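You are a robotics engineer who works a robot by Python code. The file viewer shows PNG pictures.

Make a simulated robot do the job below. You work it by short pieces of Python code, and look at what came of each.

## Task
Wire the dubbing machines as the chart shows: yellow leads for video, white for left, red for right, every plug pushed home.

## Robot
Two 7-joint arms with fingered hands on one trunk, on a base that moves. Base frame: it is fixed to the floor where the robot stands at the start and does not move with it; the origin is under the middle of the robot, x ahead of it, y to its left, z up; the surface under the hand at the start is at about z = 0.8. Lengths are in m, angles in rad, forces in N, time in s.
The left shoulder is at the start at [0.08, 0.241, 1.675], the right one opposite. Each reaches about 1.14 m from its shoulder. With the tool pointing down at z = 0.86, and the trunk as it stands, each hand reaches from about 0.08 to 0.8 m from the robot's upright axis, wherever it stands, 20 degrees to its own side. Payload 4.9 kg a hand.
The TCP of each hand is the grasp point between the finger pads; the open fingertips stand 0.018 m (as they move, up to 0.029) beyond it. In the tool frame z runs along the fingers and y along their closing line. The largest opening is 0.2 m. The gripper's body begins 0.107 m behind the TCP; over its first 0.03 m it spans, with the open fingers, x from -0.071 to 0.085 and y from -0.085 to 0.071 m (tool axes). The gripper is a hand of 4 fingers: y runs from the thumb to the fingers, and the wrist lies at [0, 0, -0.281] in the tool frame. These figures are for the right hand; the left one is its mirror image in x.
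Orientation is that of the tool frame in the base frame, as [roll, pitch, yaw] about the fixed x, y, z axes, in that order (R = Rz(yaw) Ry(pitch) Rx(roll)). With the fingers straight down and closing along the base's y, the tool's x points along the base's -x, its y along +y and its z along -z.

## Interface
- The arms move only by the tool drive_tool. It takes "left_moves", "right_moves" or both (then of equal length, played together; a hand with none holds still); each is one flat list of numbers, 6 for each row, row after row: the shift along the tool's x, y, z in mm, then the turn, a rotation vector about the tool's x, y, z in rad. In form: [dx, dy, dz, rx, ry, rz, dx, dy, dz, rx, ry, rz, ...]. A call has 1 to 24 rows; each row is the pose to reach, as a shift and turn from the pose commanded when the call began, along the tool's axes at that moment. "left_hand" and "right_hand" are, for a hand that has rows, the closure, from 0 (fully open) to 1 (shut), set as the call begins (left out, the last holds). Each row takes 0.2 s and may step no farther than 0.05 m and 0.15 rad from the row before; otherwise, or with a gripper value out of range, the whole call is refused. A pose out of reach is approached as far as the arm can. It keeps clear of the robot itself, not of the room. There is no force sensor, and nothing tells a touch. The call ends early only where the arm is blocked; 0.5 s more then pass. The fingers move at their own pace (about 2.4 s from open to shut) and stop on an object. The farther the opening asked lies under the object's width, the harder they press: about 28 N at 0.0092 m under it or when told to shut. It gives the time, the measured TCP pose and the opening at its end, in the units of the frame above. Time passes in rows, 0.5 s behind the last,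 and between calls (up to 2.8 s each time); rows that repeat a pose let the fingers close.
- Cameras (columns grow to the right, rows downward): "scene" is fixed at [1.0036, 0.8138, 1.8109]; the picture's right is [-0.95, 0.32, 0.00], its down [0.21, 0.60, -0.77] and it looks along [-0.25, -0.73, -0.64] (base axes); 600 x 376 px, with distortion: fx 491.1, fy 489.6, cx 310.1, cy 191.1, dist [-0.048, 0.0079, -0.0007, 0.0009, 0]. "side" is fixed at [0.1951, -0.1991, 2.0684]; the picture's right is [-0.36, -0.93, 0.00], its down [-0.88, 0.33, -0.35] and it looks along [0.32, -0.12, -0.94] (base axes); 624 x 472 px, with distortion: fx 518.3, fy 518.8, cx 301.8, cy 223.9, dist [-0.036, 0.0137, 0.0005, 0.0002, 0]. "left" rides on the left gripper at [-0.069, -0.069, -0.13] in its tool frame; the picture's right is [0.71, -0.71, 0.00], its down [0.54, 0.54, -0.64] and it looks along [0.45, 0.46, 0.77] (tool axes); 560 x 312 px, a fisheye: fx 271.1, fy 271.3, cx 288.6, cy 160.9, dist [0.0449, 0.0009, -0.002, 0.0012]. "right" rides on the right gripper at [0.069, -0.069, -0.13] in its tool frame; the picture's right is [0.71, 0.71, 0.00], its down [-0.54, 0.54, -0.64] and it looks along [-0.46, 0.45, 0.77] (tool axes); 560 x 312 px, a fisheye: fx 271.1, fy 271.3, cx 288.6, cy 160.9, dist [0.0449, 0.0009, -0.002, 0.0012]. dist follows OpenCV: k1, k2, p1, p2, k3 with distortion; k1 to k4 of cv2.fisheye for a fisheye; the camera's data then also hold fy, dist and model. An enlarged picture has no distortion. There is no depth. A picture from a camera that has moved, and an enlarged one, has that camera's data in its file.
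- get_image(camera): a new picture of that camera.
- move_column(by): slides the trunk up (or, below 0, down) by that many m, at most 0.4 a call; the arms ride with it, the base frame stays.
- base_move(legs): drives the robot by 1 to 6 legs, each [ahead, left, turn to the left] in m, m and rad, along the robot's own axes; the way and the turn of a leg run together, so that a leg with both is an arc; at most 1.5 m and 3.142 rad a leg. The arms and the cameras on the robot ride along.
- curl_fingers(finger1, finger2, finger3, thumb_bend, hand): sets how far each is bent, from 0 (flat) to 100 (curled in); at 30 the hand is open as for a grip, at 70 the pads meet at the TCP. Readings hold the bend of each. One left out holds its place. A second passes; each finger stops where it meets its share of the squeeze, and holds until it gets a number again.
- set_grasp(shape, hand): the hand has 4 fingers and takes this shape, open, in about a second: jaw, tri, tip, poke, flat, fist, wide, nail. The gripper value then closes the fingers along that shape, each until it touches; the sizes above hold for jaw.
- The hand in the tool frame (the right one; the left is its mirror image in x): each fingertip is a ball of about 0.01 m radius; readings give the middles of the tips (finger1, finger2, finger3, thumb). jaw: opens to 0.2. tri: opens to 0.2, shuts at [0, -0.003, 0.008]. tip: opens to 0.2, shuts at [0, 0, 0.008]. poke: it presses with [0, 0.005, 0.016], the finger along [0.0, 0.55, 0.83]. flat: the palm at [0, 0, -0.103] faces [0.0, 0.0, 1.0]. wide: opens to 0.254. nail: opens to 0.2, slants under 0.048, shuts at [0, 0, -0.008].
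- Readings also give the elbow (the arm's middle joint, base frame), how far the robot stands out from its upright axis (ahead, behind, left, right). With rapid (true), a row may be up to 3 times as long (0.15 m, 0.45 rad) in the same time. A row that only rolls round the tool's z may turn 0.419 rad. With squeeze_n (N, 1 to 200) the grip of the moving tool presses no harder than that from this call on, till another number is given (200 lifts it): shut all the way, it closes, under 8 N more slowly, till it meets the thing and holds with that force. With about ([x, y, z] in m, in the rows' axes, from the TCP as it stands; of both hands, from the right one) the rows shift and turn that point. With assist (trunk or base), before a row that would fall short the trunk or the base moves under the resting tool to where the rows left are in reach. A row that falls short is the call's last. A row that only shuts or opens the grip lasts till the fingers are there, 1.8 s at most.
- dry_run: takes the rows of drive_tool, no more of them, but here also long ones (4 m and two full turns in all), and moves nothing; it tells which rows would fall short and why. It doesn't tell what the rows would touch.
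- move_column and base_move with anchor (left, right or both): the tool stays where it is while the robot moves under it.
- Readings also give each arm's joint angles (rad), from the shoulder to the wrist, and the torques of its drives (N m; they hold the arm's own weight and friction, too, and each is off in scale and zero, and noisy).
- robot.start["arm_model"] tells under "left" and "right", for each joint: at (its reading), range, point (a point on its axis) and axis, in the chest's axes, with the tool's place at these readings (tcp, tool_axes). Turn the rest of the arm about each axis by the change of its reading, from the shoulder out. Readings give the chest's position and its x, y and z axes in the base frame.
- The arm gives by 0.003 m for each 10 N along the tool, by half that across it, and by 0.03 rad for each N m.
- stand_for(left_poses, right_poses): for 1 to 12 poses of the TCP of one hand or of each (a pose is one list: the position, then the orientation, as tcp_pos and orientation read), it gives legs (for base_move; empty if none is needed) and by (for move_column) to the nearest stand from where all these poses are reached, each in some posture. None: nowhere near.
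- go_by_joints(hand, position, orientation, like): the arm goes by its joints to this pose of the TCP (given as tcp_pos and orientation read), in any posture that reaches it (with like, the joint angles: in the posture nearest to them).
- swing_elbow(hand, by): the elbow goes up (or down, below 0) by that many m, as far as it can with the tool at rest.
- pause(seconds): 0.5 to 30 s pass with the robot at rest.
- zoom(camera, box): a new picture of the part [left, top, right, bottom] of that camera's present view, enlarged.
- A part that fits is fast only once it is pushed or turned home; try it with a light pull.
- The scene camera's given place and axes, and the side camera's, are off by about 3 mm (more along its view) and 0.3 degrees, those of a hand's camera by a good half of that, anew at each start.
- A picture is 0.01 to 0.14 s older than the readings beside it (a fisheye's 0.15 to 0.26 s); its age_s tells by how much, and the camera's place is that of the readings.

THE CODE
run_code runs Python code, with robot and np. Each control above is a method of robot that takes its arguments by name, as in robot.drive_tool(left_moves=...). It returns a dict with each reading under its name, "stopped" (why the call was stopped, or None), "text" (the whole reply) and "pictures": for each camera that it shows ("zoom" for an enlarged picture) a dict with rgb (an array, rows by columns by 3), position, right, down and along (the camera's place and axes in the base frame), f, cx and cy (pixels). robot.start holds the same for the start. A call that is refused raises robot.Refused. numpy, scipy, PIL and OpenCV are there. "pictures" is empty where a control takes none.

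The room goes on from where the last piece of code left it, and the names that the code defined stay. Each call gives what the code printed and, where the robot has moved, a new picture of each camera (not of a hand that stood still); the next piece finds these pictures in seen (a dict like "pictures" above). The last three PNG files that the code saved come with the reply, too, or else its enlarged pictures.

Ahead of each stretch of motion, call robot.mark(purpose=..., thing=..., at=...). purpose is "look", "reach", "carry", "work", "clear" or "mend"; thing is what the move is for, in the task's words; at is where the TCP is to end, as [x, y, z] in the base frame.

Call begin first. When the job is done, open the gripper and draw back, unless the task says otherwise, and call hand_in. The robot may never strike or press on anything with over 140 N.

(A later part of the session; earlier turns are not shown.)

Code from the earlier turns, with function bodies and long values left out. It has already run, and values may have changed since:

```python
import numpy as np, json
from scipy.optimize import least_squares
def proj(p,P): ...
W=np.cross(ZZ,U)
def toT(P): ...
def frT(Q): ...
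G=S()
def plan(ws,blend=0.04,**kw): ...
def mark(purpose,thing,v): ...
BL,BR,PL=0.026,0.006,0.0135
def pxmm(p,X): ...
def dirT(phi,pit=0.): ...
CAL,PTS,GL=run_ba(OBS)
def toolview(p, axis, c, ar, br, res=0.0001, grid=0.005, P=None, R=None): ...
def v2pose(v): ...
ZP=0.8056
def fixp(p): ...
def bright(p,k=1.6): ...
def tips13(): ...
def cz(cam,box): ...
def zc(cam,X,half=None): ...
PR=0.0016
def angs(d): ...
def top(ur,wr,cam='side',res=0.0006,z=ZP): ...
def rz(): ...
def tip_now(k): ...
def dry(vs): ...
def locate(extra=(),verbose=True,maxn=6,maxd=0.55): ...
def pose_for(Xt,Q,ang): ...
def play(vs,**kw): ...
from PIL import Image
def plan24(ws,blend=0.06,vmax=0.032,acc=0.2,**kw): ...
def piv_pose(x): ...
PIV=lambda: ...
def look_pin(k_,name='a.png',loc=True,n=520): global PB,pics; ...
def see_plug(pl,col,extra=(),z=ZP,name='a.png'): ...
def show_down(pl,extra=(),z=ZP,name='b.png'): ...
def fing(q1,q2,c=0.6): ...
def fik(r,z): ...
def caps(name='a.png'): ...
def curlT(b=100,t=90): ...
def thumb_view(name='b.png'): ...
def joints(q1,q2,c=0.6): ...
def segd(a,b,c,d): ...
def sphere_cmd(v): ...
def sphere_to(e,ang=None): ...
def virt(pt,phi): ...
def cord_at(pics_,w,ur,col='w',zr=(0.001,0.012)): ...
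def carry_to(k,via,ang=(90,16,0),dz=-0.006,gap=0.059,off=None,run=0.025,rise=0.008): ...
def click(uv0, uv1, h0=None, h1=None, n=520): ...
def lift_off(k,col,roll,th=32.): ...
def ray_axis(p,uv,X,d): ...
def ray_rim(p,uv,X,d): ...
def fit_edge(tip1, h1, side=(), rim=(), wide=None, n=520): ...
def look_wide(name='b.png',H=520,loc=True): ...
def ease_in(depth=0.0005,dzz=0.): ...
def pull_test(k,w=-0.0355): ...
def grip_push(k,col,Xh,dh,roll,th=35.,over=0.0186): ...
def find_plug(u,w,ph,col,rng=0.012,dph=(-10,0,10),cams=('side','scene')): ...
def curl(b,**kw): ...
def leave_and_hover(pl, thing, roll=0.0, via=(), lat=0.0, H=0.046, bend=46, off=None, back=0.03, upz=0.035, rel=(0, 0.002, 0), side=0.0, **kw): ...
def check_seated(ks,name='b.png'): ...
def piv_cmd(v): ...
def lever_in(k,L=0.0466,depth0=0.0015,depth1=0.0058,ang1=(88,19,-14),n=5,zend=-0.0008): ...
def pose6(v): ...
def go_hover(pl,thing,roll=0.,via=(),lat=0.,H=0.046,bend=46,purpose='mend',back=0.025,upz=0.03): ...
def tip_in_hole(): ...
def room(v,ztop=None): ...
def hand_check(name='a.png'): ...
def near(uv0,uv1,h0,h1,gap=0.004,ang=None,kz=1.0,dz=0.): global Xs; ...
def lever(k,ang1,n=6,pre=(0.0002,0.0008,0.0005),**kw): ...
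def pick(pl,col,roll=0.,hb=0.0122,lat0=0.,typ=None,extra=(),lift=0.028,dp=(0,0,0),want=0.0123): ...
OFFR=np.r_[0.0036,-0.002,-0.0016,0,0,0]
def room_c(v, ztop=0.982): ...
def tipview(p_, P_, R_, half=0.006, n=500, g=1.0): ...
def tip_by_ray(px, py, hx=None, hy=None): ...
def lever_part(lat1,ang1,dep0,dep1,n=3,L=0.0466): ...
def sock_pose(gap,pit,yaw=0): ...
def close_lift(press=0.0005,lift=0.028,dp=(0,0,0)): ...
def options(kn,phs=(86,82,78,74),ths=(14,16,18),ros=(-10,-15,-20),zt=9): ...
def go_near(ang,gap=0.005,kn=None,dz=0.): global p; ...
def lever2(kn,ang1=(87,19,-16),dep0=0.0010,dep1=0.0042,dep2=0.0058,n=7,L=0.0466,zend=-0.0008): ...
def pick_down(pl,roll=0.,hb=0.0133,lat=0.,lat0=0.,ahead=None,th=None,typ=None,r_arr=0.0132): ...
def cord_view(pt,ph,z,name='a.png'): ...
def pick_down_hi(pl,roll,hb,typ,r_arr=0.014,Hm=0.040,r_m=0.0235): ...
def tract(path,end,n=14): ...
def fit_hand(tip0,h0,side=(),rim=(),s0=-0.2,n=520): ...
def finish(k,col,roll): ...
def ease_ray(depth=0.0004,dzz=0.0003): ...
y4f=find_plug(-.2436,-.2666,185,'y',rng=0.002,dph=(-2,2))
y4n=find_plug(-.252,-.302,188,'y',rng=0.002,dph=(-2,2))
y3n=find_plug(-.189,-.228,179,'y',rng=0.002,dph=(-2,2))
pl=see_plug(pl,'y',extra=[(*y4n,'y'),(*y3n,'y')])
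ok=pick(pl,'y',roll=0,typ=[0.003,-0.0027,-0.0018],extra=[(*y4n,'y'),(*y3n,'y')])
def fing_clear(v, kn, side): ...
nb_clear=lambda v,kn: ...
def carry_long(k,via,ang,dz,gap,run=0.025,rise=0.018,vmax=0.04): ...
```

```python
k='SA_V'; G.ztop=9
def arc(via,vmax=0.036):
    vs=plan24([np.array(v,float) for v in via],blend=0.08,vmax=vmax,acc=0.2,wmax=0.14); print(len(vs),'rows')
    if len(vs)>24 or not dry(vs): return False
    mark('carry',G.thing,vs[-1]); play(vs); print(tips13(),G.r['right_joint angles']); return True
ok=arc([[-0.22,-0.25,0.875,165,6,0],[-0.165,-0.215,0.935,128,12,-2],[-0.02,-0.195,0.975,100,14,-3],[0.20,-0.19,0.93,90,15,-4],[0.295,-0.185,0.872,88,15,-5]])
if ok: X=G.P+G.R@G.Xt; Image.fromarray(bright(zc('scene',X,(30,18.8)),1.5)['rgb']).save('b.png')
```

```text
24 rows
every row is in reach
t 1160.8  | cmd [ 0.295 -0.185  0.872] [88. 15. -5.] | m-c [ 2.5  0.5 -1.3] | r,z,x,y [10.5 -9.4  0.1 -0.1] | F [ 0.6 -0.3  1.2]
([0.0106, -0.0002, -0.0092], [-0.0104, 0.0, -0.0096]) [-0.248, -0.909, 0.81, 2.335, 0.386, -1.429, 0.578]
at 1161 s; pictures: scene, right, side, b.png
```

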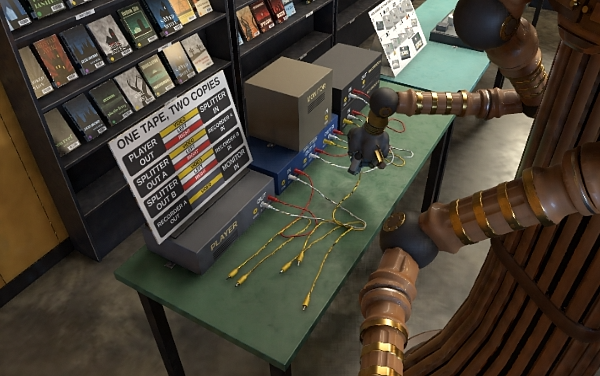

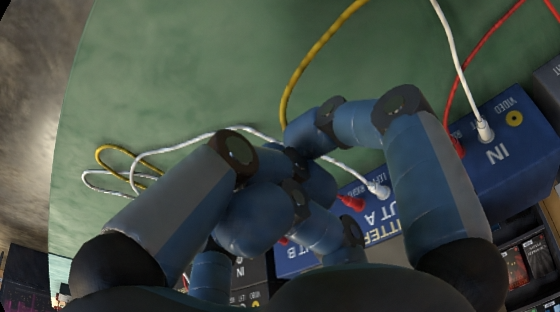

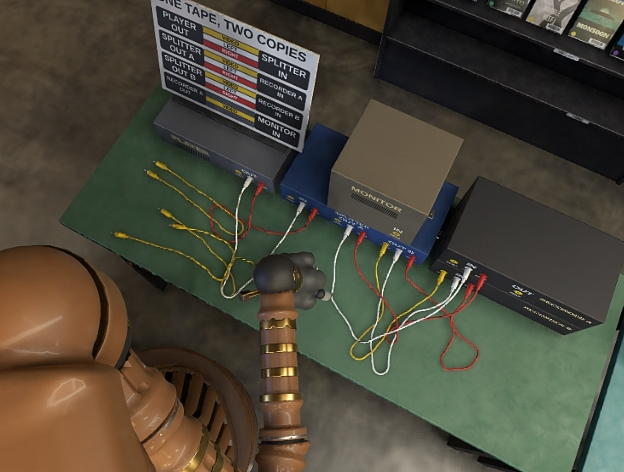

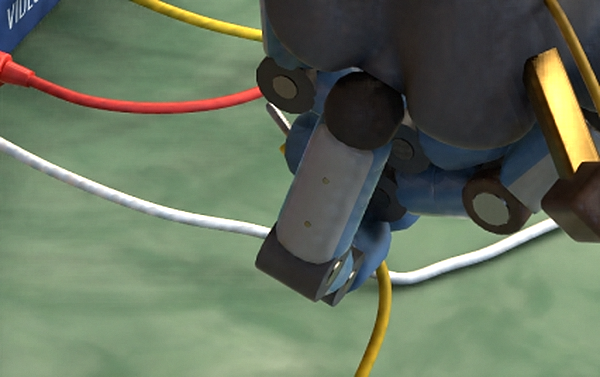

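```python
top((-0.26,0.36),(-0.34,0.02),cam='side',res=0.0006).save('a.png')
X=frT([0.10,-0.24,ZP]); Image.fromarray(bright(zc('scene',X,(50,31.3)),1.4)['rgb']).resize((1200,752),Image.LANCZOS).save('b.png')
Image.fromarray(bright(zc('side',X,(52,39.3)),1.3)['rgb']).resize((1000,756),Image.LANCZOS).save('c.png')
```

```text
at 1161 s; pictures: a.png, b.png, c.png
```

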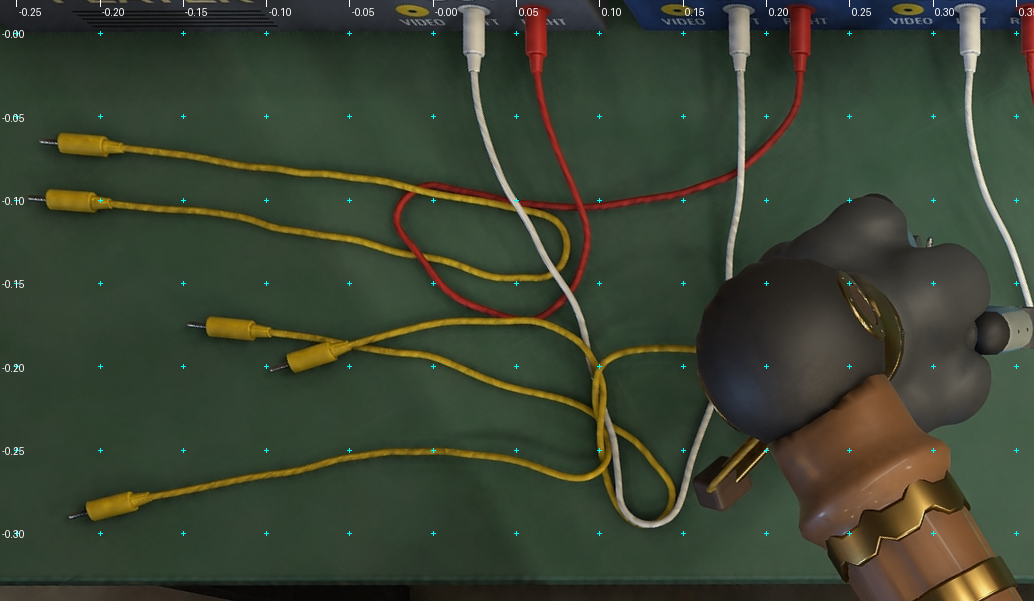

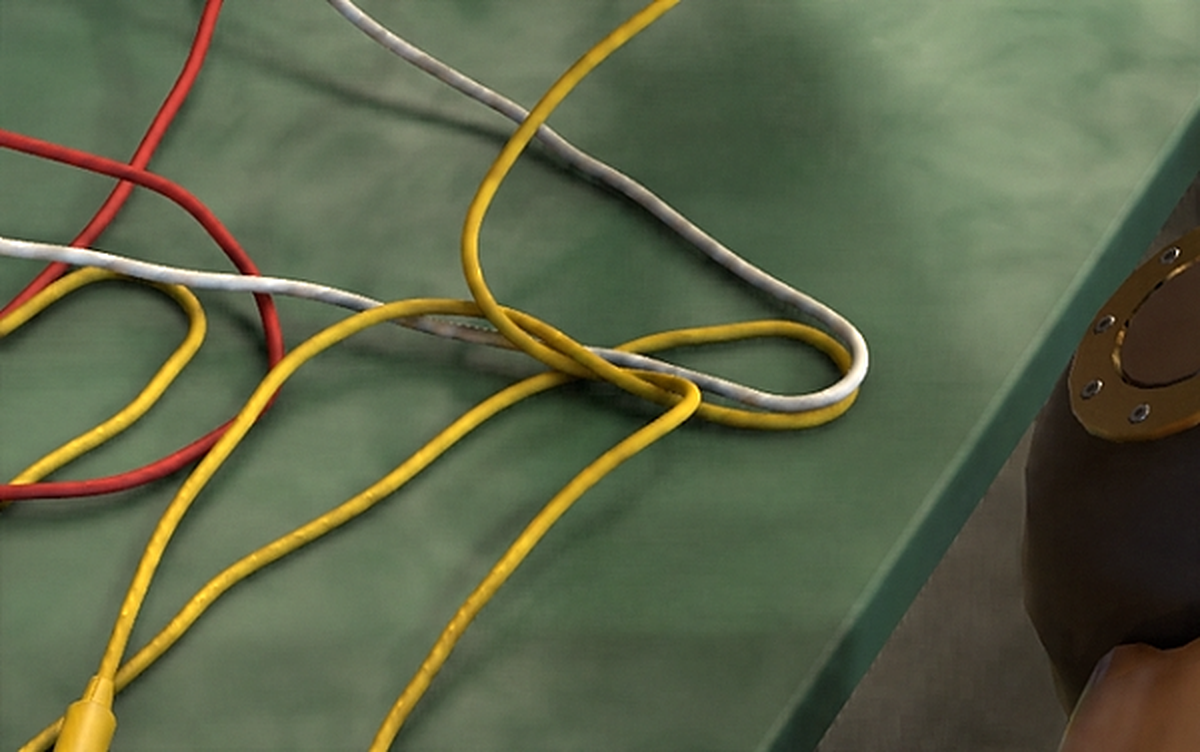

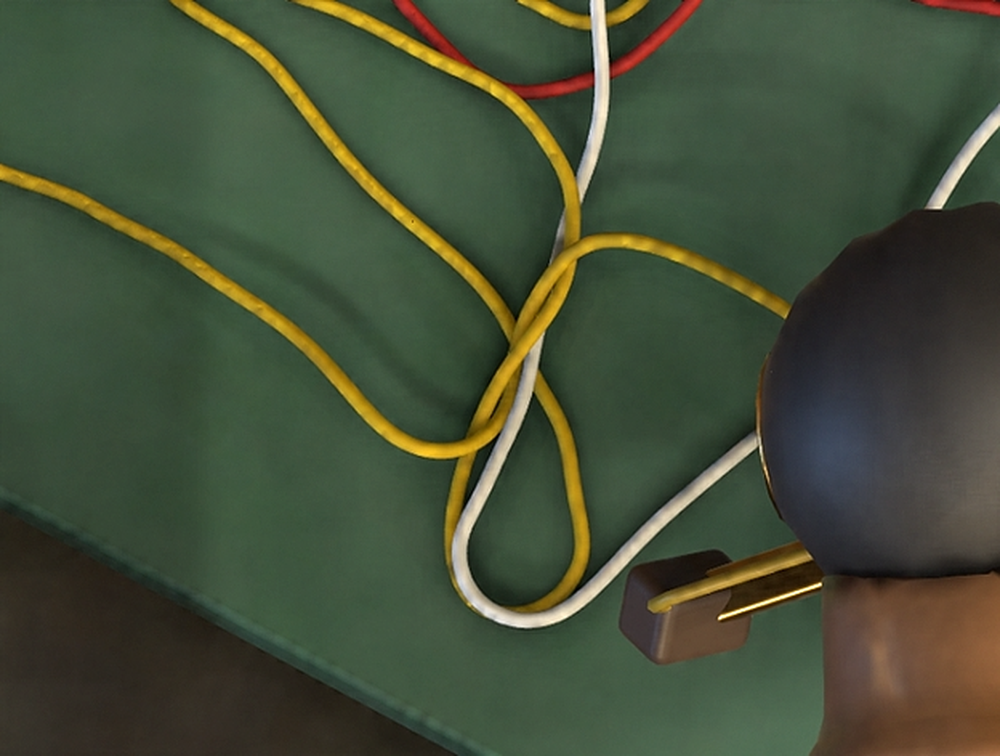

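```python
if carry_to(k,[],ang=(88,15,-5),dz=-0.003,gap=0.064,run=0.03,rise=0.02):
    look_wide(); look_pin(k,loc=False); tip_now(k)
```

```text
16 rows
every row is in reach
t 1164.2  | cmd [ 0.2848 -0.0579  0.8323] [88. 15. -5.] | m-c [ 2.4 -2.1 -0.9] | r,z,x,y [10.5 -9.4  0.1 -0.1] | F [0.5 0.5 0.4]
([0.0106, -0.0002, -0.0092], [-0.0104, 0.0, -0.0096]) [-0.539, -0.702, 1.086, 2.035, 0.405, -1.449, 0.497]
locate ['SI_V', 'SA_V'] true-meas [0.9 0.1 0.3] true-cmd [ 3.3 -2.  -0.6] [0.05 0.17 0.03] res mm 0.12
tip-socket mm [  0.  -18.2  12.1] [89.6 17.1]
at 1164 s; pictures: scene, right, side, b.png, a.png
```

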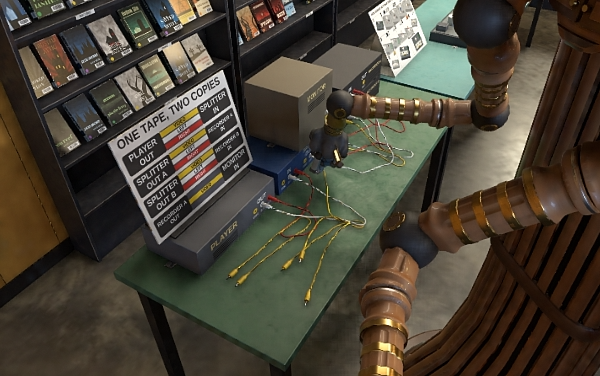

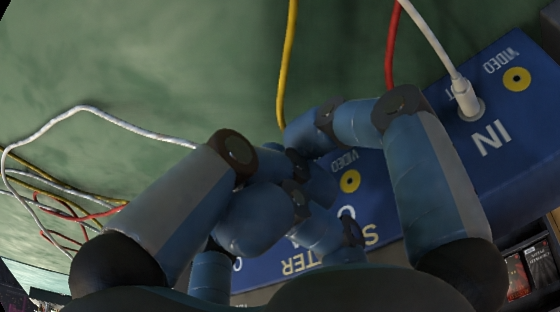

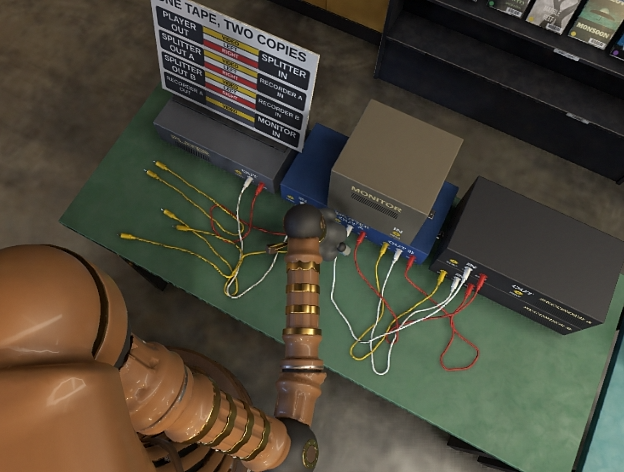

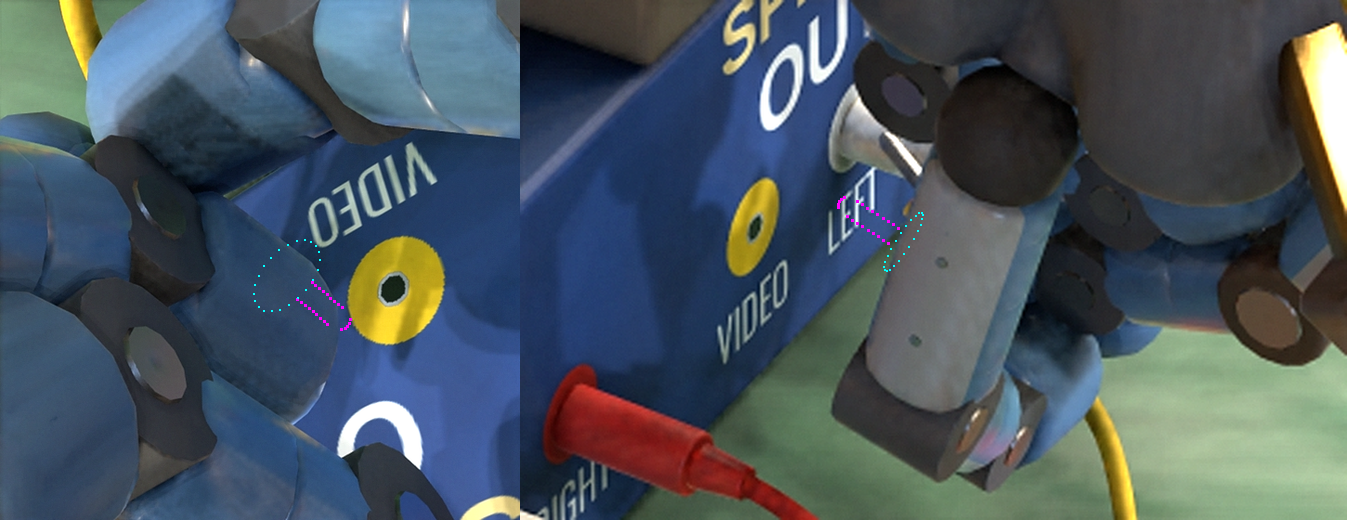

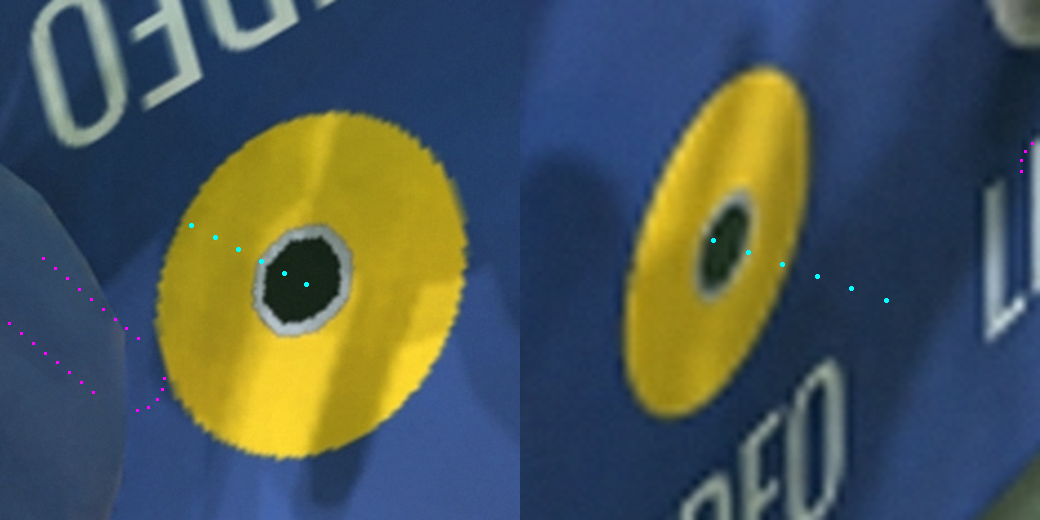

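```python
Xp=G.tP+G.tR@PIV(); Xc=Xp+dirT(75,28)*0.04
z=zc('scene',Xc,(12,7.5)); sd=zc('side',Xc,(18,13.6))
Image.fromarray(bright(z,1.6)['rgb']).resize((1200,752),Image.LANCZOS).save('a.png')
Image.fromarray(bright(sd,1.6)['rgb']).save('b.png'); print(z['rgb'].shape,sd['rgb'].shape)
top((-0.26,0.36),(-0.34,0.02),cam='side',res=0.0006).save('c.png')
```

```text
(377, 600, 3) (471, 624, 3)
at 1164 s; pictures: a.png, b.png, c.png
```

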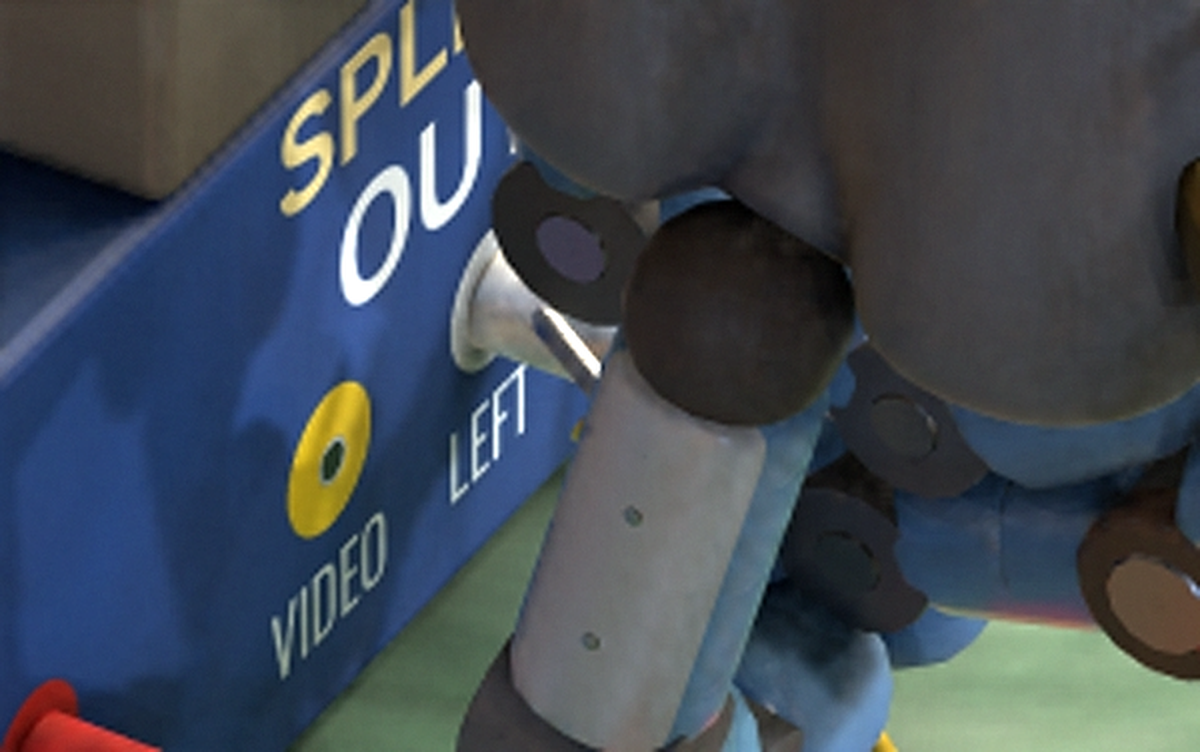

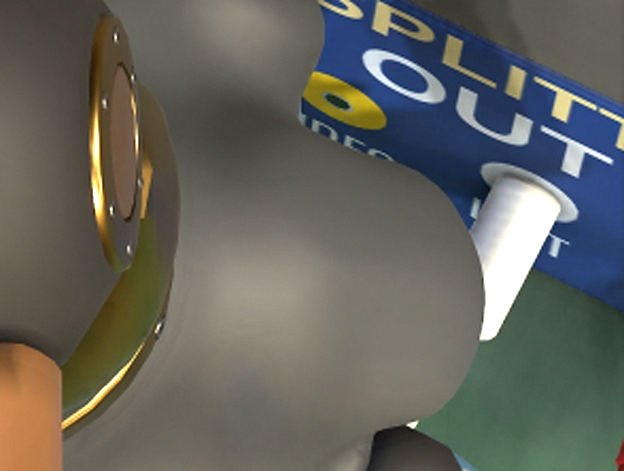

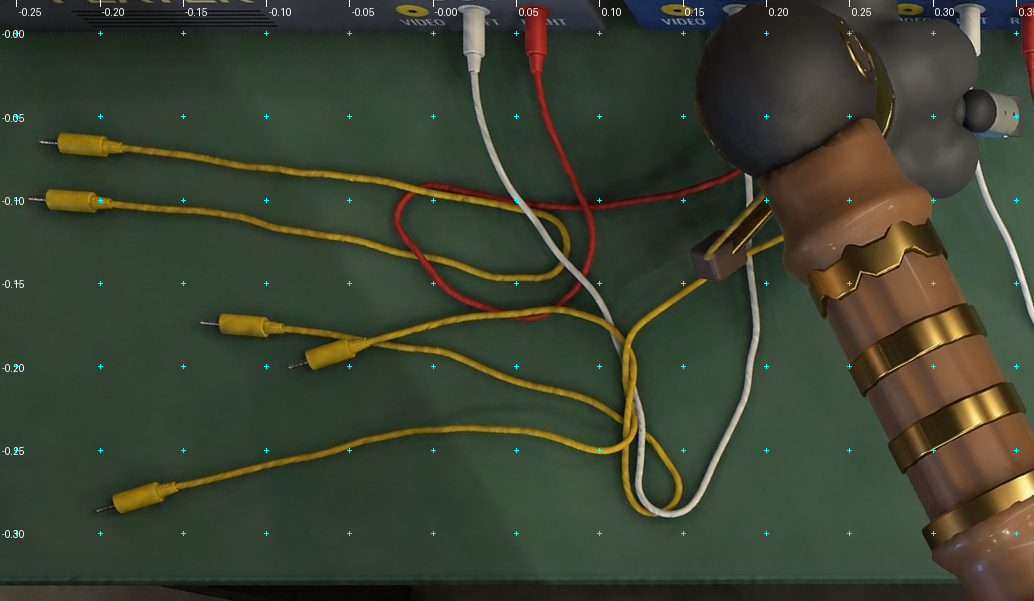

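```python
def fit_scene(z,tip,hole,axis=(),sc=2.0,s0=-0.2):
    f=lambda a:np.array(a,float)/sc-0.5; dh=f(hole)-proj(z,frT(PTS[k]))[0]; uv=f(tip)-dh; out_=[]
    def res(y):
        Xt,dt=piv_pose(y); X=G.tP+G.tR@Xt; d=G.tR@dt; Sp=X+d*(BL/2+PL-PR)
        out=list((proj(z,Sp)[0]-uv)/pxmm(z,Sp)/0.2)+[ray_axis(z,f(a)-dh,X,d)*1000/0.25 for a in axis]
        return np.r_[out,(y[0]-s0)/0.5,y[1]/30,y[2]/30,y[3]/0.5,y[4]/0.7]
    for a,b_ in((10,-25),(25,0),(15,-10)):
        r=least_squares(res,np.array([0,a,b_,0,0.])); Xt,dt=piv_pose(r.x); out_.append(r)
        print(np.round(r.x,1),round(r.cost,2),np.round((toT(G.tP+G.tR@(Xt+dt*(BL/2+PL-PR)))-PTS[k])*1000,1),angs(G.tR@dt))
    G.x=min(out_,key=lambda r:r.cost).x; G.Xt,G.dt=piv_pose(G.x); G.off=G.t-G.c; G.e_s=toT(G.tP+G.tR@(G.Xt+G.dt*(BL/2+PL-PR)))-PTS[k]
G.xm=rz()[2]; G.zp=rz()[1]+0.0075
fit_scene(z,(542,321),(333,460),axis=[(590,378)])
def options2(kr,kl,phs,ths,ros,zt=9):
    for ph in phs:
      for th in ths:
        for ro in ros:
            v=sphere_to([0,0.0005,0],(ph,th,ro)); P,R=v2pose(v+G.off); d=R@G.dt
            print(ph,th,ro,'entry',round(np.degrees(np.arccos(d@W)),1),angs(d),'R',fing_clear(v,kr,-1) if kr else '','L',fing_clear(v,kl,1) if kl else '','room',room(v),room_c(v,zt))
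options2('SA_L','SI_R',(100,95,90,85),(16,),(-15,-5,5))
look_wide(loc=False)
```

```text
[ 1.3 21.1 -3.9  0.  -0.9] 6.64 [  1.5 -26.   27.2] [87.2 36.5]
[ 1.3 21.1 -3.9  0.  -0.9] 6.64 [  1.5 -26.   27.2] [87.2 36.5]
[ 1.3 21.1 -3.9  0.  -0.9] 6.64 [  1.5 -26.   27.2] [87.2 36.5]
100 16 -15 entry 40.1 [106.9  36.9] R [11.9  7.9] L [34.4 24.1] room [2.6 2. ] 7.2
100 16 -5 entry 38.4 [99.3 37.5] R [14.9 11.8] L [33.2 23.4] room [-0.1  8.6] 5.0
100 16 5 entry 36.7 [91.7 36.7] R [18.3 15.3] L [33.8 25.5] room [-2.9  9.1] 2.0
95 16 -15 entry 38.5 [101.9  36.9] R [13.8  6.2] L [28.7 18.3] room [1.1 2. ] 5.7
95 16 -5 entry 37.7 [94.3 37.5] R [16.2  9.5] L [27.2 17. ] room [-0.2  8.6] 4.2
95 16 5 entry 36.8 [86.7 36.7] R [19.2 13.6] L [28.  19.5] room [-1.6  9.1] 2.7
90 16 -15 entry 37.5 [96.9 36.9] R [16.4  6. ] L [23.2 13.2] room [-0.9  2. ] 3.3
90 16 -5 entry 37.5 [89.3 37.5] R [18.3  9.1] L [21.3 10.8] room [-0.9  8.6] 3.3
90 16 5 entry 37.5 [81.7 36.7] R [21. 13.] L [22.2 13.6] room [-0.9  9.1] 3.2
85 16 -15 entry 37.0 [91.9 36.9] R [19.6  8.9] L [18.3  9.8] room [-3.4  2. ] 0.8
85 16 -5 entry 37.8 [84.3 37.5] R [21.1 10.7] L [15.5  4.6] room [-2.1  8.6] 2.2
85 16 5 entry 38.7 [76.7 36.7] R [23.5 14.1] L [16.3  8.4] room [-0.7  9.1] 3.7
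at 1164 s; pictures: b.png
```

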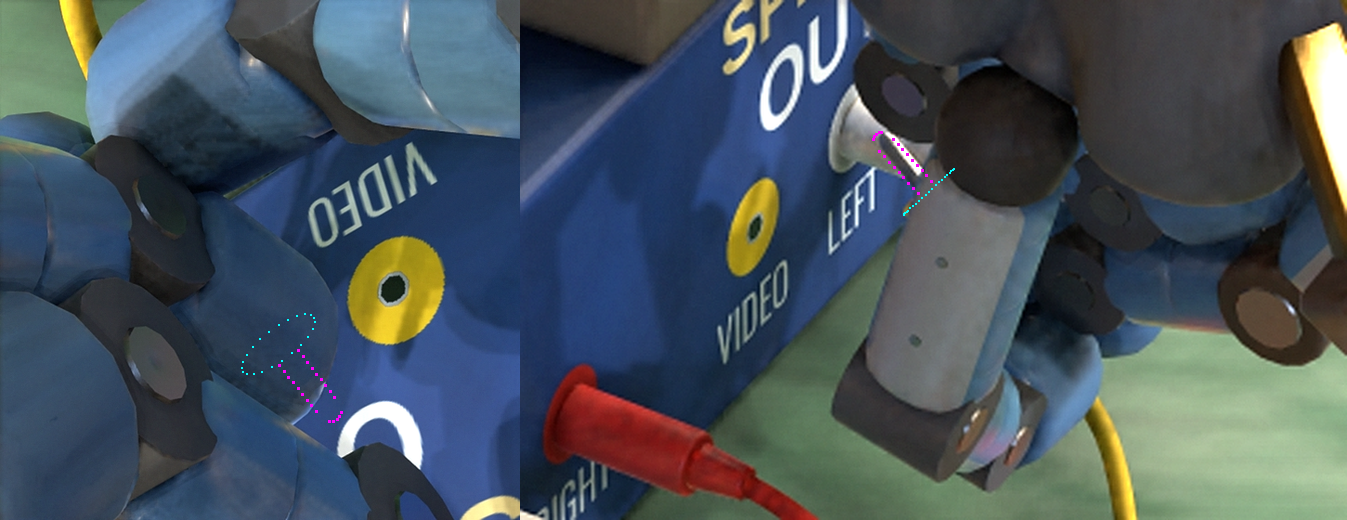

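```python
G.x=np.array([0,2,0,0,0]); G.Xt,G.dt=piv_pose(G.x)
vs=plan24([np.array([0.30,-0.11,0.862,82,15,-5.]),np.array([0.42,-0.195,0.878,72,14,-3.])],blend=0.05,vmax=0.025,acc=0.15); print(len(vs))
if dry(vs):
    mark('carry',G.thing+', draw slack',vs[-1]); play(vs); print(tips13())
top((-0.20,0.50),(-0.34,0.02),cam='side',res=0.0006).save('a.png')
```

```text
14
every row is in reach
t 1167.5  | cmd [ 0.42  -0.195  0.878] [72. 14. -3.] | m-c [ 4.4 -1.8 -0.4] | r,z,x,y [10.5 -9.4  0.1 -0.1] | F [ 0.2 -0.3  0. ]
([0.0106, -0.0002, -0.0092], [-0.0104, 0.0, -0.0096])
at 1167 s; pictures: scene, right, side, a.png
```

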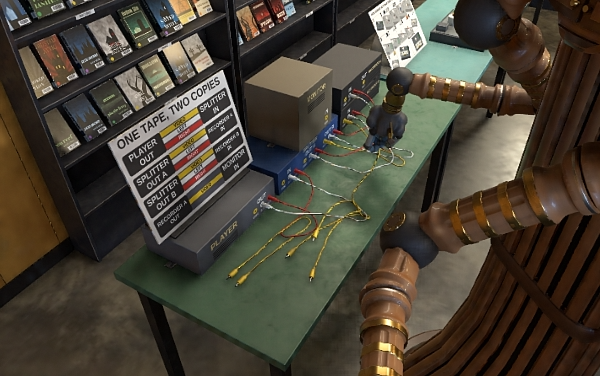

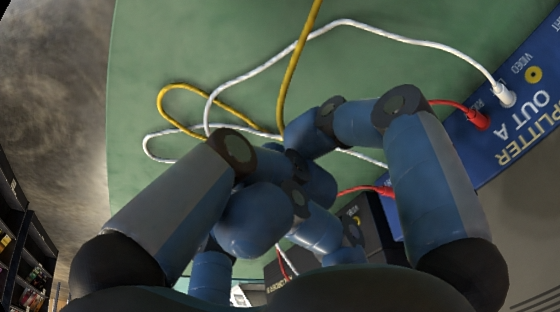

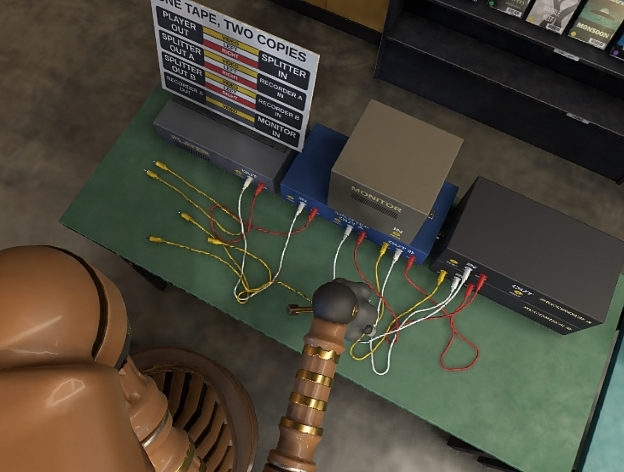

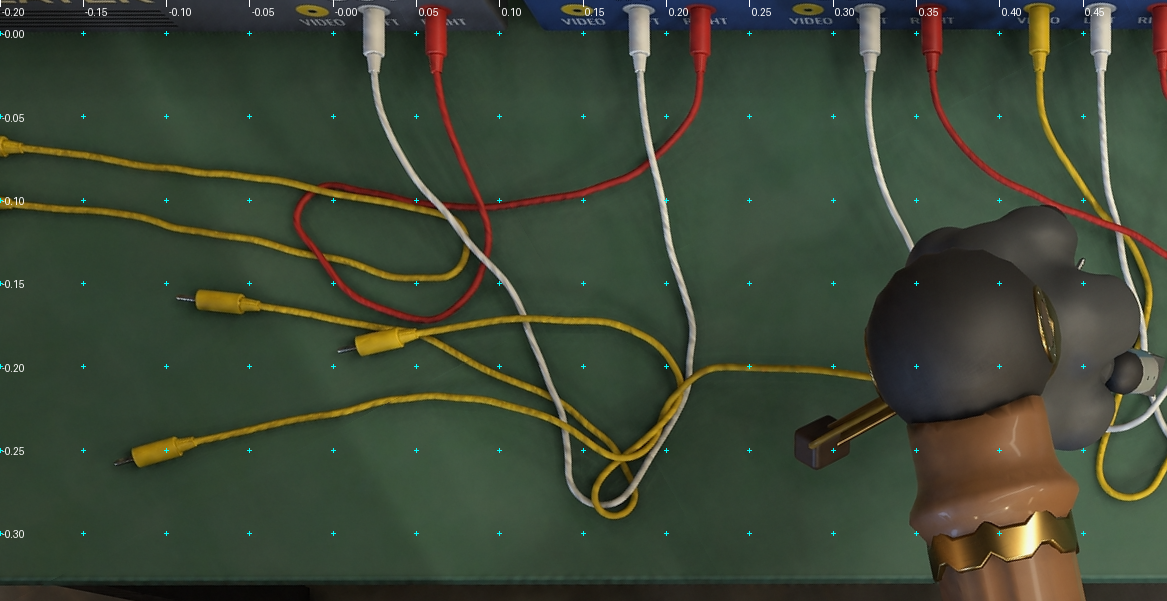

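```python
if carry_to(k,[[0.37,-0.19,0.862,85,15,-4],[0.315,-0.15,0.853,92,15,-5]],ang=(88,15,-5),dz=-0.003,gap=0.064,run=0.03,rise=0.018):
    look_wide(); look_pin(k,loc=False); tip_now(k)
```

```text
12 rows
every row is in reach
t 1170.3  | cmd [ 0.2848 -0.0579  0.8323] [88. 15. -5.] | m-c [ 4.5 -1.4 -0.8] | r,z,x,y [10.5 -9.4  0.1 -0.1] | F [ 0.6 -0.2  0.8]
([0.0106, -0.0002, -0.0092], [-0.0104, 0.0, -0.0096]) [-0.496, -0.653, 1.089, 2.035, 0.375, -1.473, 0.447]
locate ['SI_V', 'SA_V'] true-meas [-1.4 -0.5 -0.6] true-cmd [ 3.2 -1.9 -1.4] [-0.21  0.15 -0.16] res mm 0.06
tip-socket mm [  0.1 -18.   11.3] [89.4 17.1]
at 1170 s; pictures: scene, right, side, b.png, a.png
```

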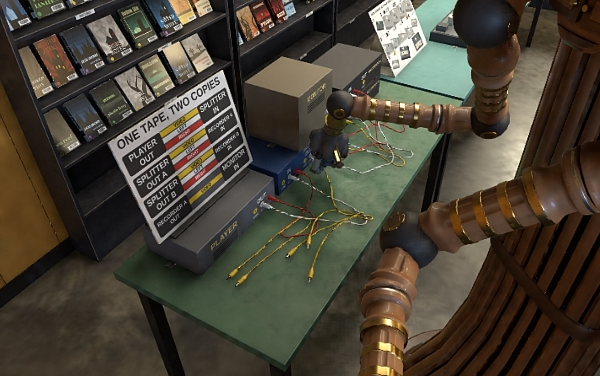

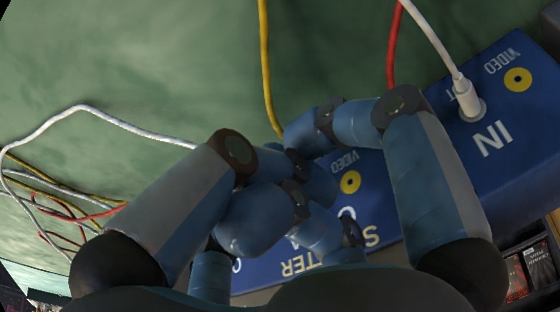

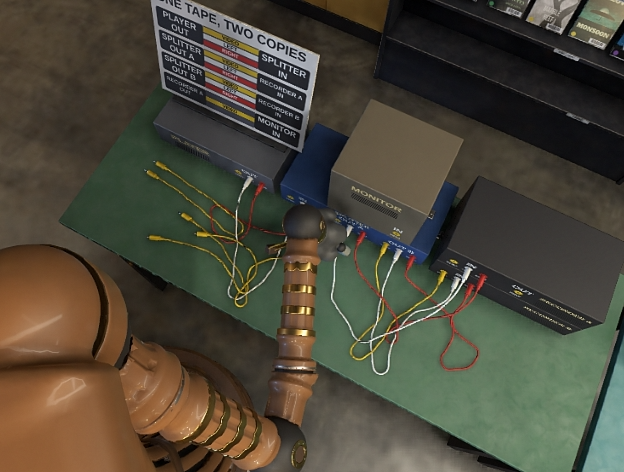

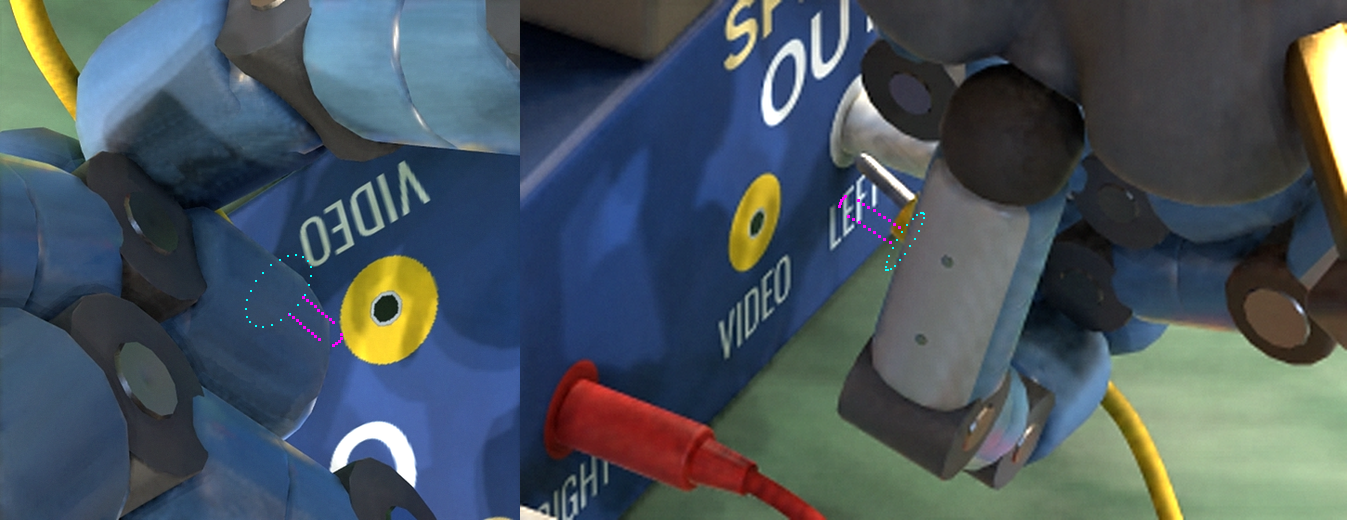

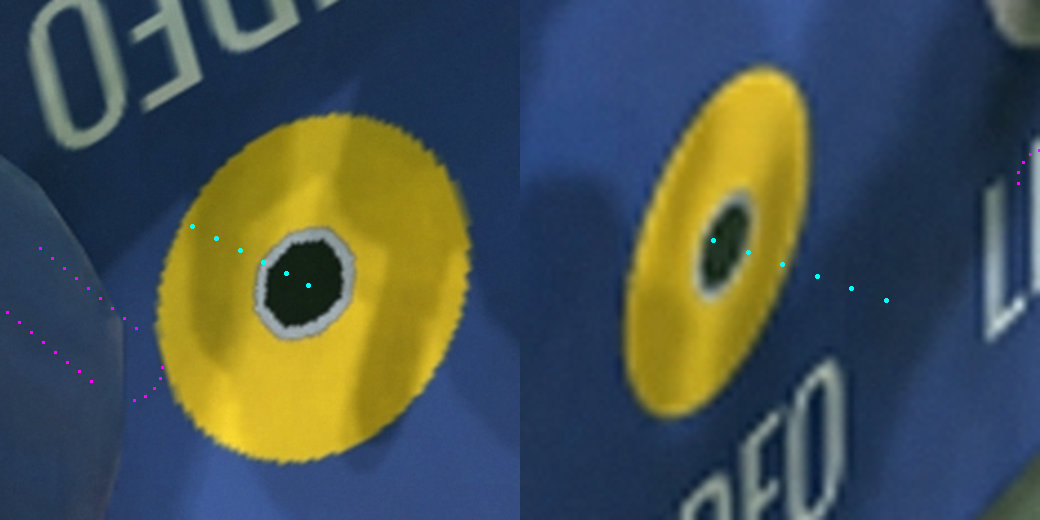

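```python
Xp=G.tP+G.tR@PIV(); Xc=Xp+dirT(80,26)*0.04
z=zc('scene',Xc,(12,7.5)); sd=zc('side',Xc,(18,13.6)); p=fixp(zc('right',Xp+dirT(80,26)*0.025,(30,30)))
Image.fromarray(bright(z,1.6)['rgb']).resize((1200,752),Image.LANCZOS).save('a.png')
Image.fromarray(bright(p,2.2)['rgb']).resize((840,840),Image.LANCZOS).save('b.png')
top((-0.20,0.50),(-0.34,0.02),cam='side',res=0.0006).save('c.png')
```

```text
at 1170 s; pictures: a.png, b.png, c.png
```

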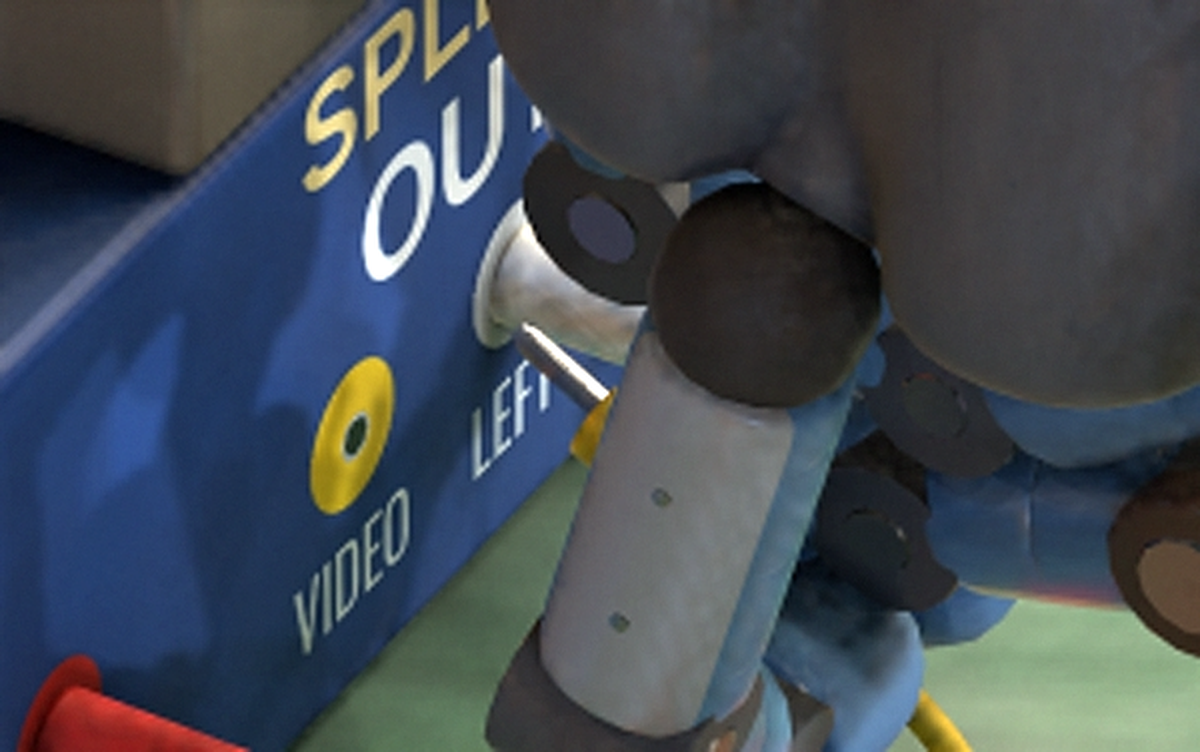

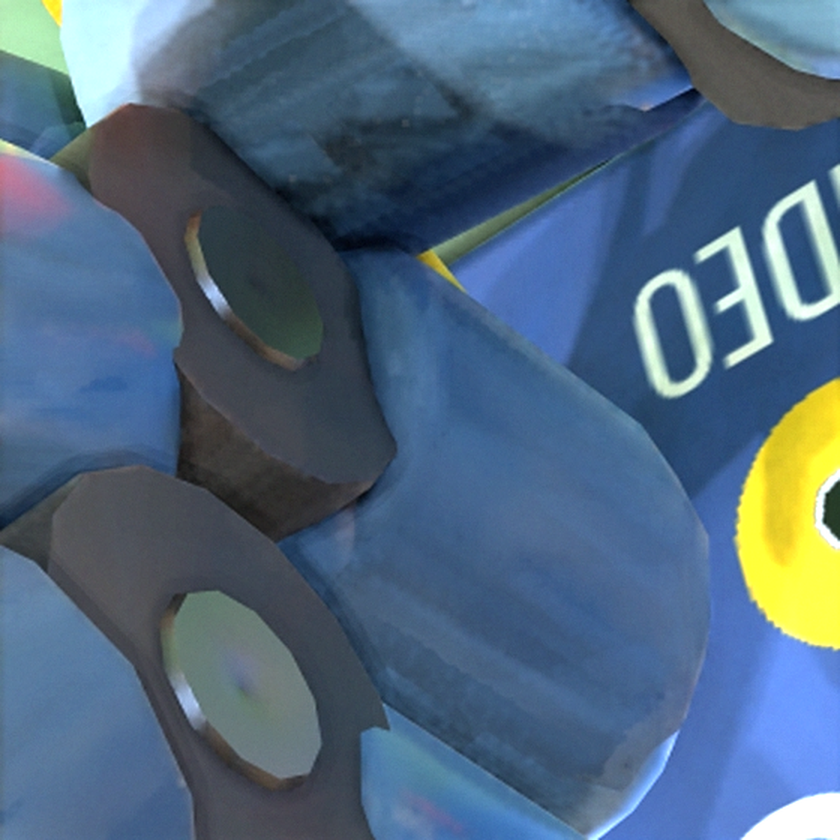

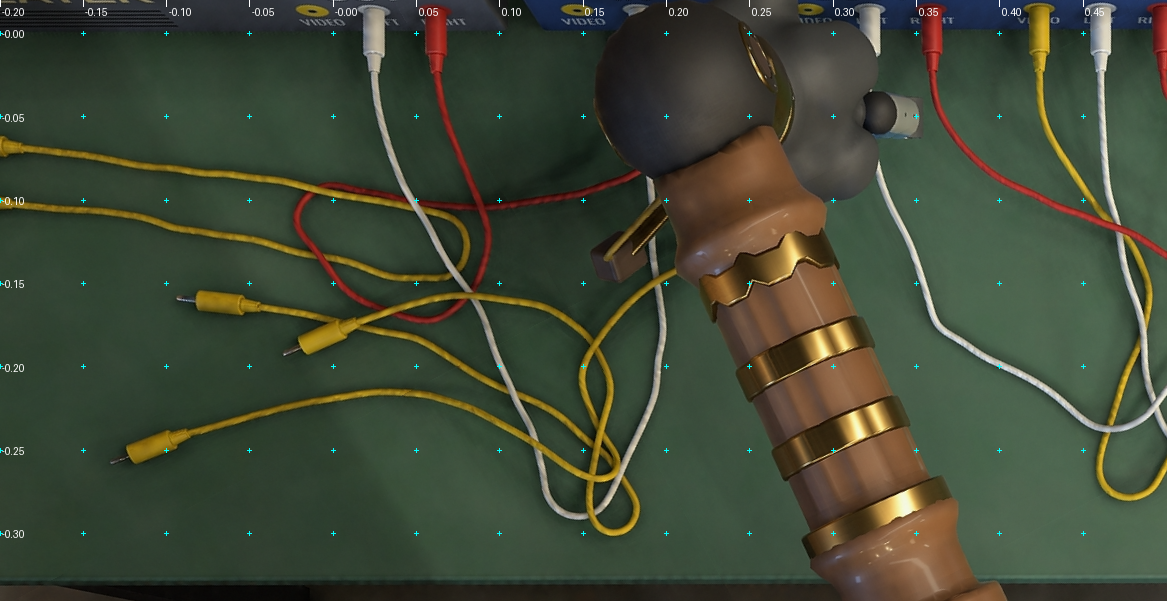

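```python
def fit_mix(z,tip,hole,axis=(),rim=(),p=None,side=(),sc=2.0,sp=1.5,s0=0.5,ss=1.2):
    f=lambda a:np.array(a,float)/sc-0.5; dh=f(hole)-proj(z,frT(PTS[k]))[0]; uv=f(tip)-dh; out_=[]
    def res(y):
        Xt,dt=piv_pose(y); X=G.tP+G.tR@Xt; d=G.tR@dt; Sp=X+d*(BL/2+PL-PR)
        out=list((proj(z,Sp)[0]-uv)/pxmm(z,Sp)/0.2)+[ray_axis(z,f(a)-dh,X,d)*1000/0.25 for a in axis]+[ray_rim(z,f(a)-dh,X,d)*1000/0.3 for a in rim]
        out+=[(ray_axis(p,np.array(a)/sp-.5,X,d)-BR)*1000/0.2 for a in side]
        return np.r_[out,(y[0]-s0)/ss,y[1]/30,y[2]/30,y[3]/0.5,y[4]/0.7]
    for a,b_ in((10,-25),(25,0),(15,-10)):
        r=least_squares(res,np.array([0,a,b_,0,0.])); Xt,dt=piv_pose(r.x); out_.append(r)
        print(np.round(r.x,1),round(r.cost,2),np.round(r.fun[:-5],1),np.round((toT(G.tP+G.tR@(Xt+dt*(BL/2+PL-PR)))-PTS[k])*1000,1),angs(G.tR@dt))
    G.x=min(out_,key=lambda r:r.cost).x; G.Xt,G.dt=piv_pose(G.x); G.off=G.t-G.c; G.e_s=toT(G.tP+G.tR@(G.Xt+G.dt*(BL/2+PL-PR)))-PTS[k]
fit_mix(z,(527,339),(355,435),axis=[(590,394)],rim=[(571,450),(586,417)],p=p,side=[(432,250),(462,287)])
options2('SA_L','SI_R',(96,92,88,84),(15,),(-15,-5,5))
look_wide(loc=False)
```

```text
[ 2.7  8.6 -6.3  0.3 -0.1] 2.5 [-0.1 -0.2  0.4  0.1  0.9  0.3  0.1] [  4.5 -19.4  17.4] [83.3 24.2]
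[ 2.2 20.7  6.4 -1.4 -0.6] 13.99 [-1.5 -1.3  0.8  1.1  2.6 -0.3 -2. ] [ -5.2 -24.7  25.7] [98.7 34.9]
[ 2.7  8.6 -6.3  0.3 -0.1] 2.5 [-0.1 -0.2  0.4  0.1  0.9  0.3  0.1] [  4.5 -19.4  17.4] [83.3 24.2]
96 15 -15 entry 25.2 [95.8 24.6] R [19.1  8.5] L [34.  23.5] room [ 6.7 11. ] 11.2
96 15 -5 entry 24.2 [91.3 24.2] R [18.9  8. ] L [34.2 24.6] room [ 5.  18.3] 9.4
96 15 5 entry 23.2 [86.9 23. ] R [20.   9.9] L [35.9 27.7] room [ 3.2 19.4] 7.5
92 15 -15 entry 24.6 [91.8 24.6] R [21.8 11.4] L [29.3 18.7] room [ 4.9 11. ] 9.0
92 15 -5 entry 24.3 [87.3 24.2] R [21.4 10.6] L [29.4 19.6] room [ 4.4 18.3] 8.5
92 15 5 entry 24.0 [82.9 23. ] R [22.3 11.8] L [31.3 23.1] room [ 3.8 19.4] 7.9
88 15 -15 entry 24.7 [87.8 24.6] R [24.6 14.5] L [24.8 13.9] room [ 2.8 11. ] 6.7
88 15 -5 entry 25.1 [83.3 24.2] R [24.2 13.7] L [24.7 14.6] room [ 3.4 18.3] 7.4
88 15 5 entry 25.4 [78.9 23. ] R [25.  14.2] L [26.7 18.6] room [ 4.1 19.4] 8.2
84 15 -15 entry 25.3 [83.8 24.6] R [27.5 17.8] L [20.3  9.8] room [ 0.3 11. ] 4.3
84 15 -5 entry 26.3 [79.3 24.2] R [27.1 17. ] L [20.   9.8] room [ 2.1 18.3] 6.3
84 15 5 entry 27.3 [74.9 23. ] R [27.8 17.2] L [22.1 14.2] room [ 4.  19.4] 8.3
at 1170 s; pictures: b.png
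```

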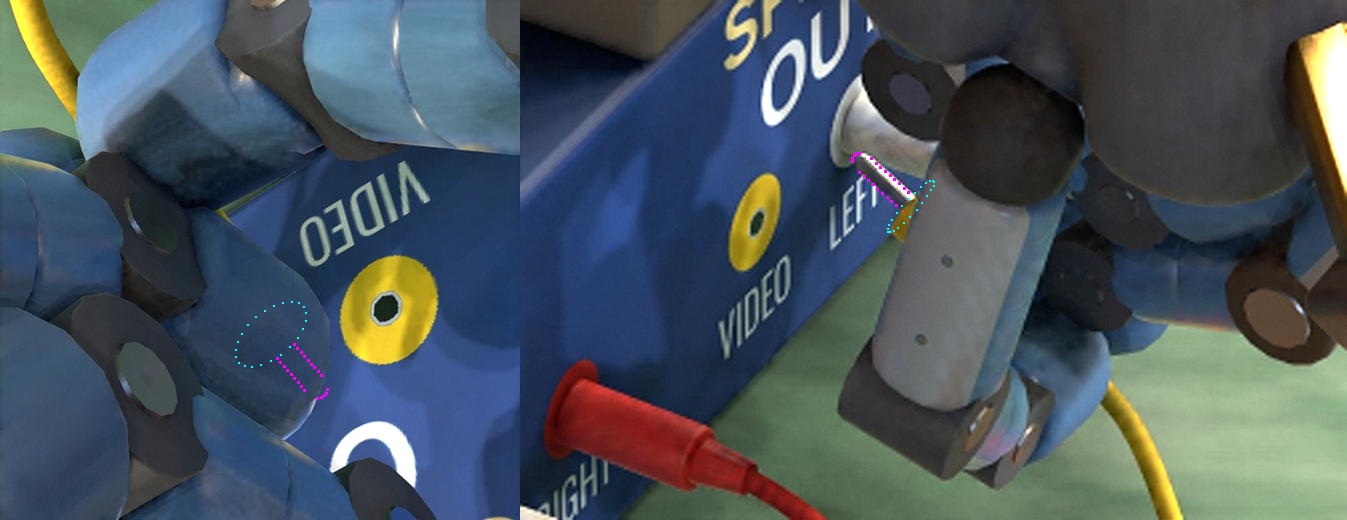

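```python
def go_near2(ang,e,kr=None,kl=None):
    v=sphere_to(e,ang); vs=plan([v],vmax=0.007,wmax=0.05)
    print([(float(fing_clear(x,kr,-1)[1]) if kr else 0,float(fing_clear(x,kl,1)[1]) if kl else 0) for x in vs],'room',room(v))
    mark('carry',G.thing,v); play(vs); print(tips13())
    look_wide(); look_pin(k,loc=False); tip_now(k)
go_near2((87,15,-2),[-0.001,-0.0062,0.001],'SA_L','SI_R')
```

```text
[(34.4, 37.9), (32.0, 35.0), (28.2, 30.4), (24.7, 25.8), (22.5, 22.5), (21.5, 20.6), (21.2, 19.9)] room [10.1 21.6]
t 1171.8  | cmd [ 0.2774 -0.0446  0.8161] [87. 15. -2.] | m-c [ 3.2 -2.6 -0.5] | r,z,x,y [ 9.8 -9.5 -0.2 -0.5] | F [-0.8  1.4 -1.5]
([0.0096, 0.0002, -0.0099], [-0.0099, -0.0013, -0.0091])
locate ['SI_V', 'SA_V'] true-meas [ 0.6  0.6 -0.3] true-cmd [ 3.8 -2.1 -0.8] [ 0.17  0.33 -0.14] res mm 0.06
tip-socket mm [-0.4 -5.   2.4] [81.3 24.1]
at 1172 s; pictures: scene, right, side, b.png, a.png
```

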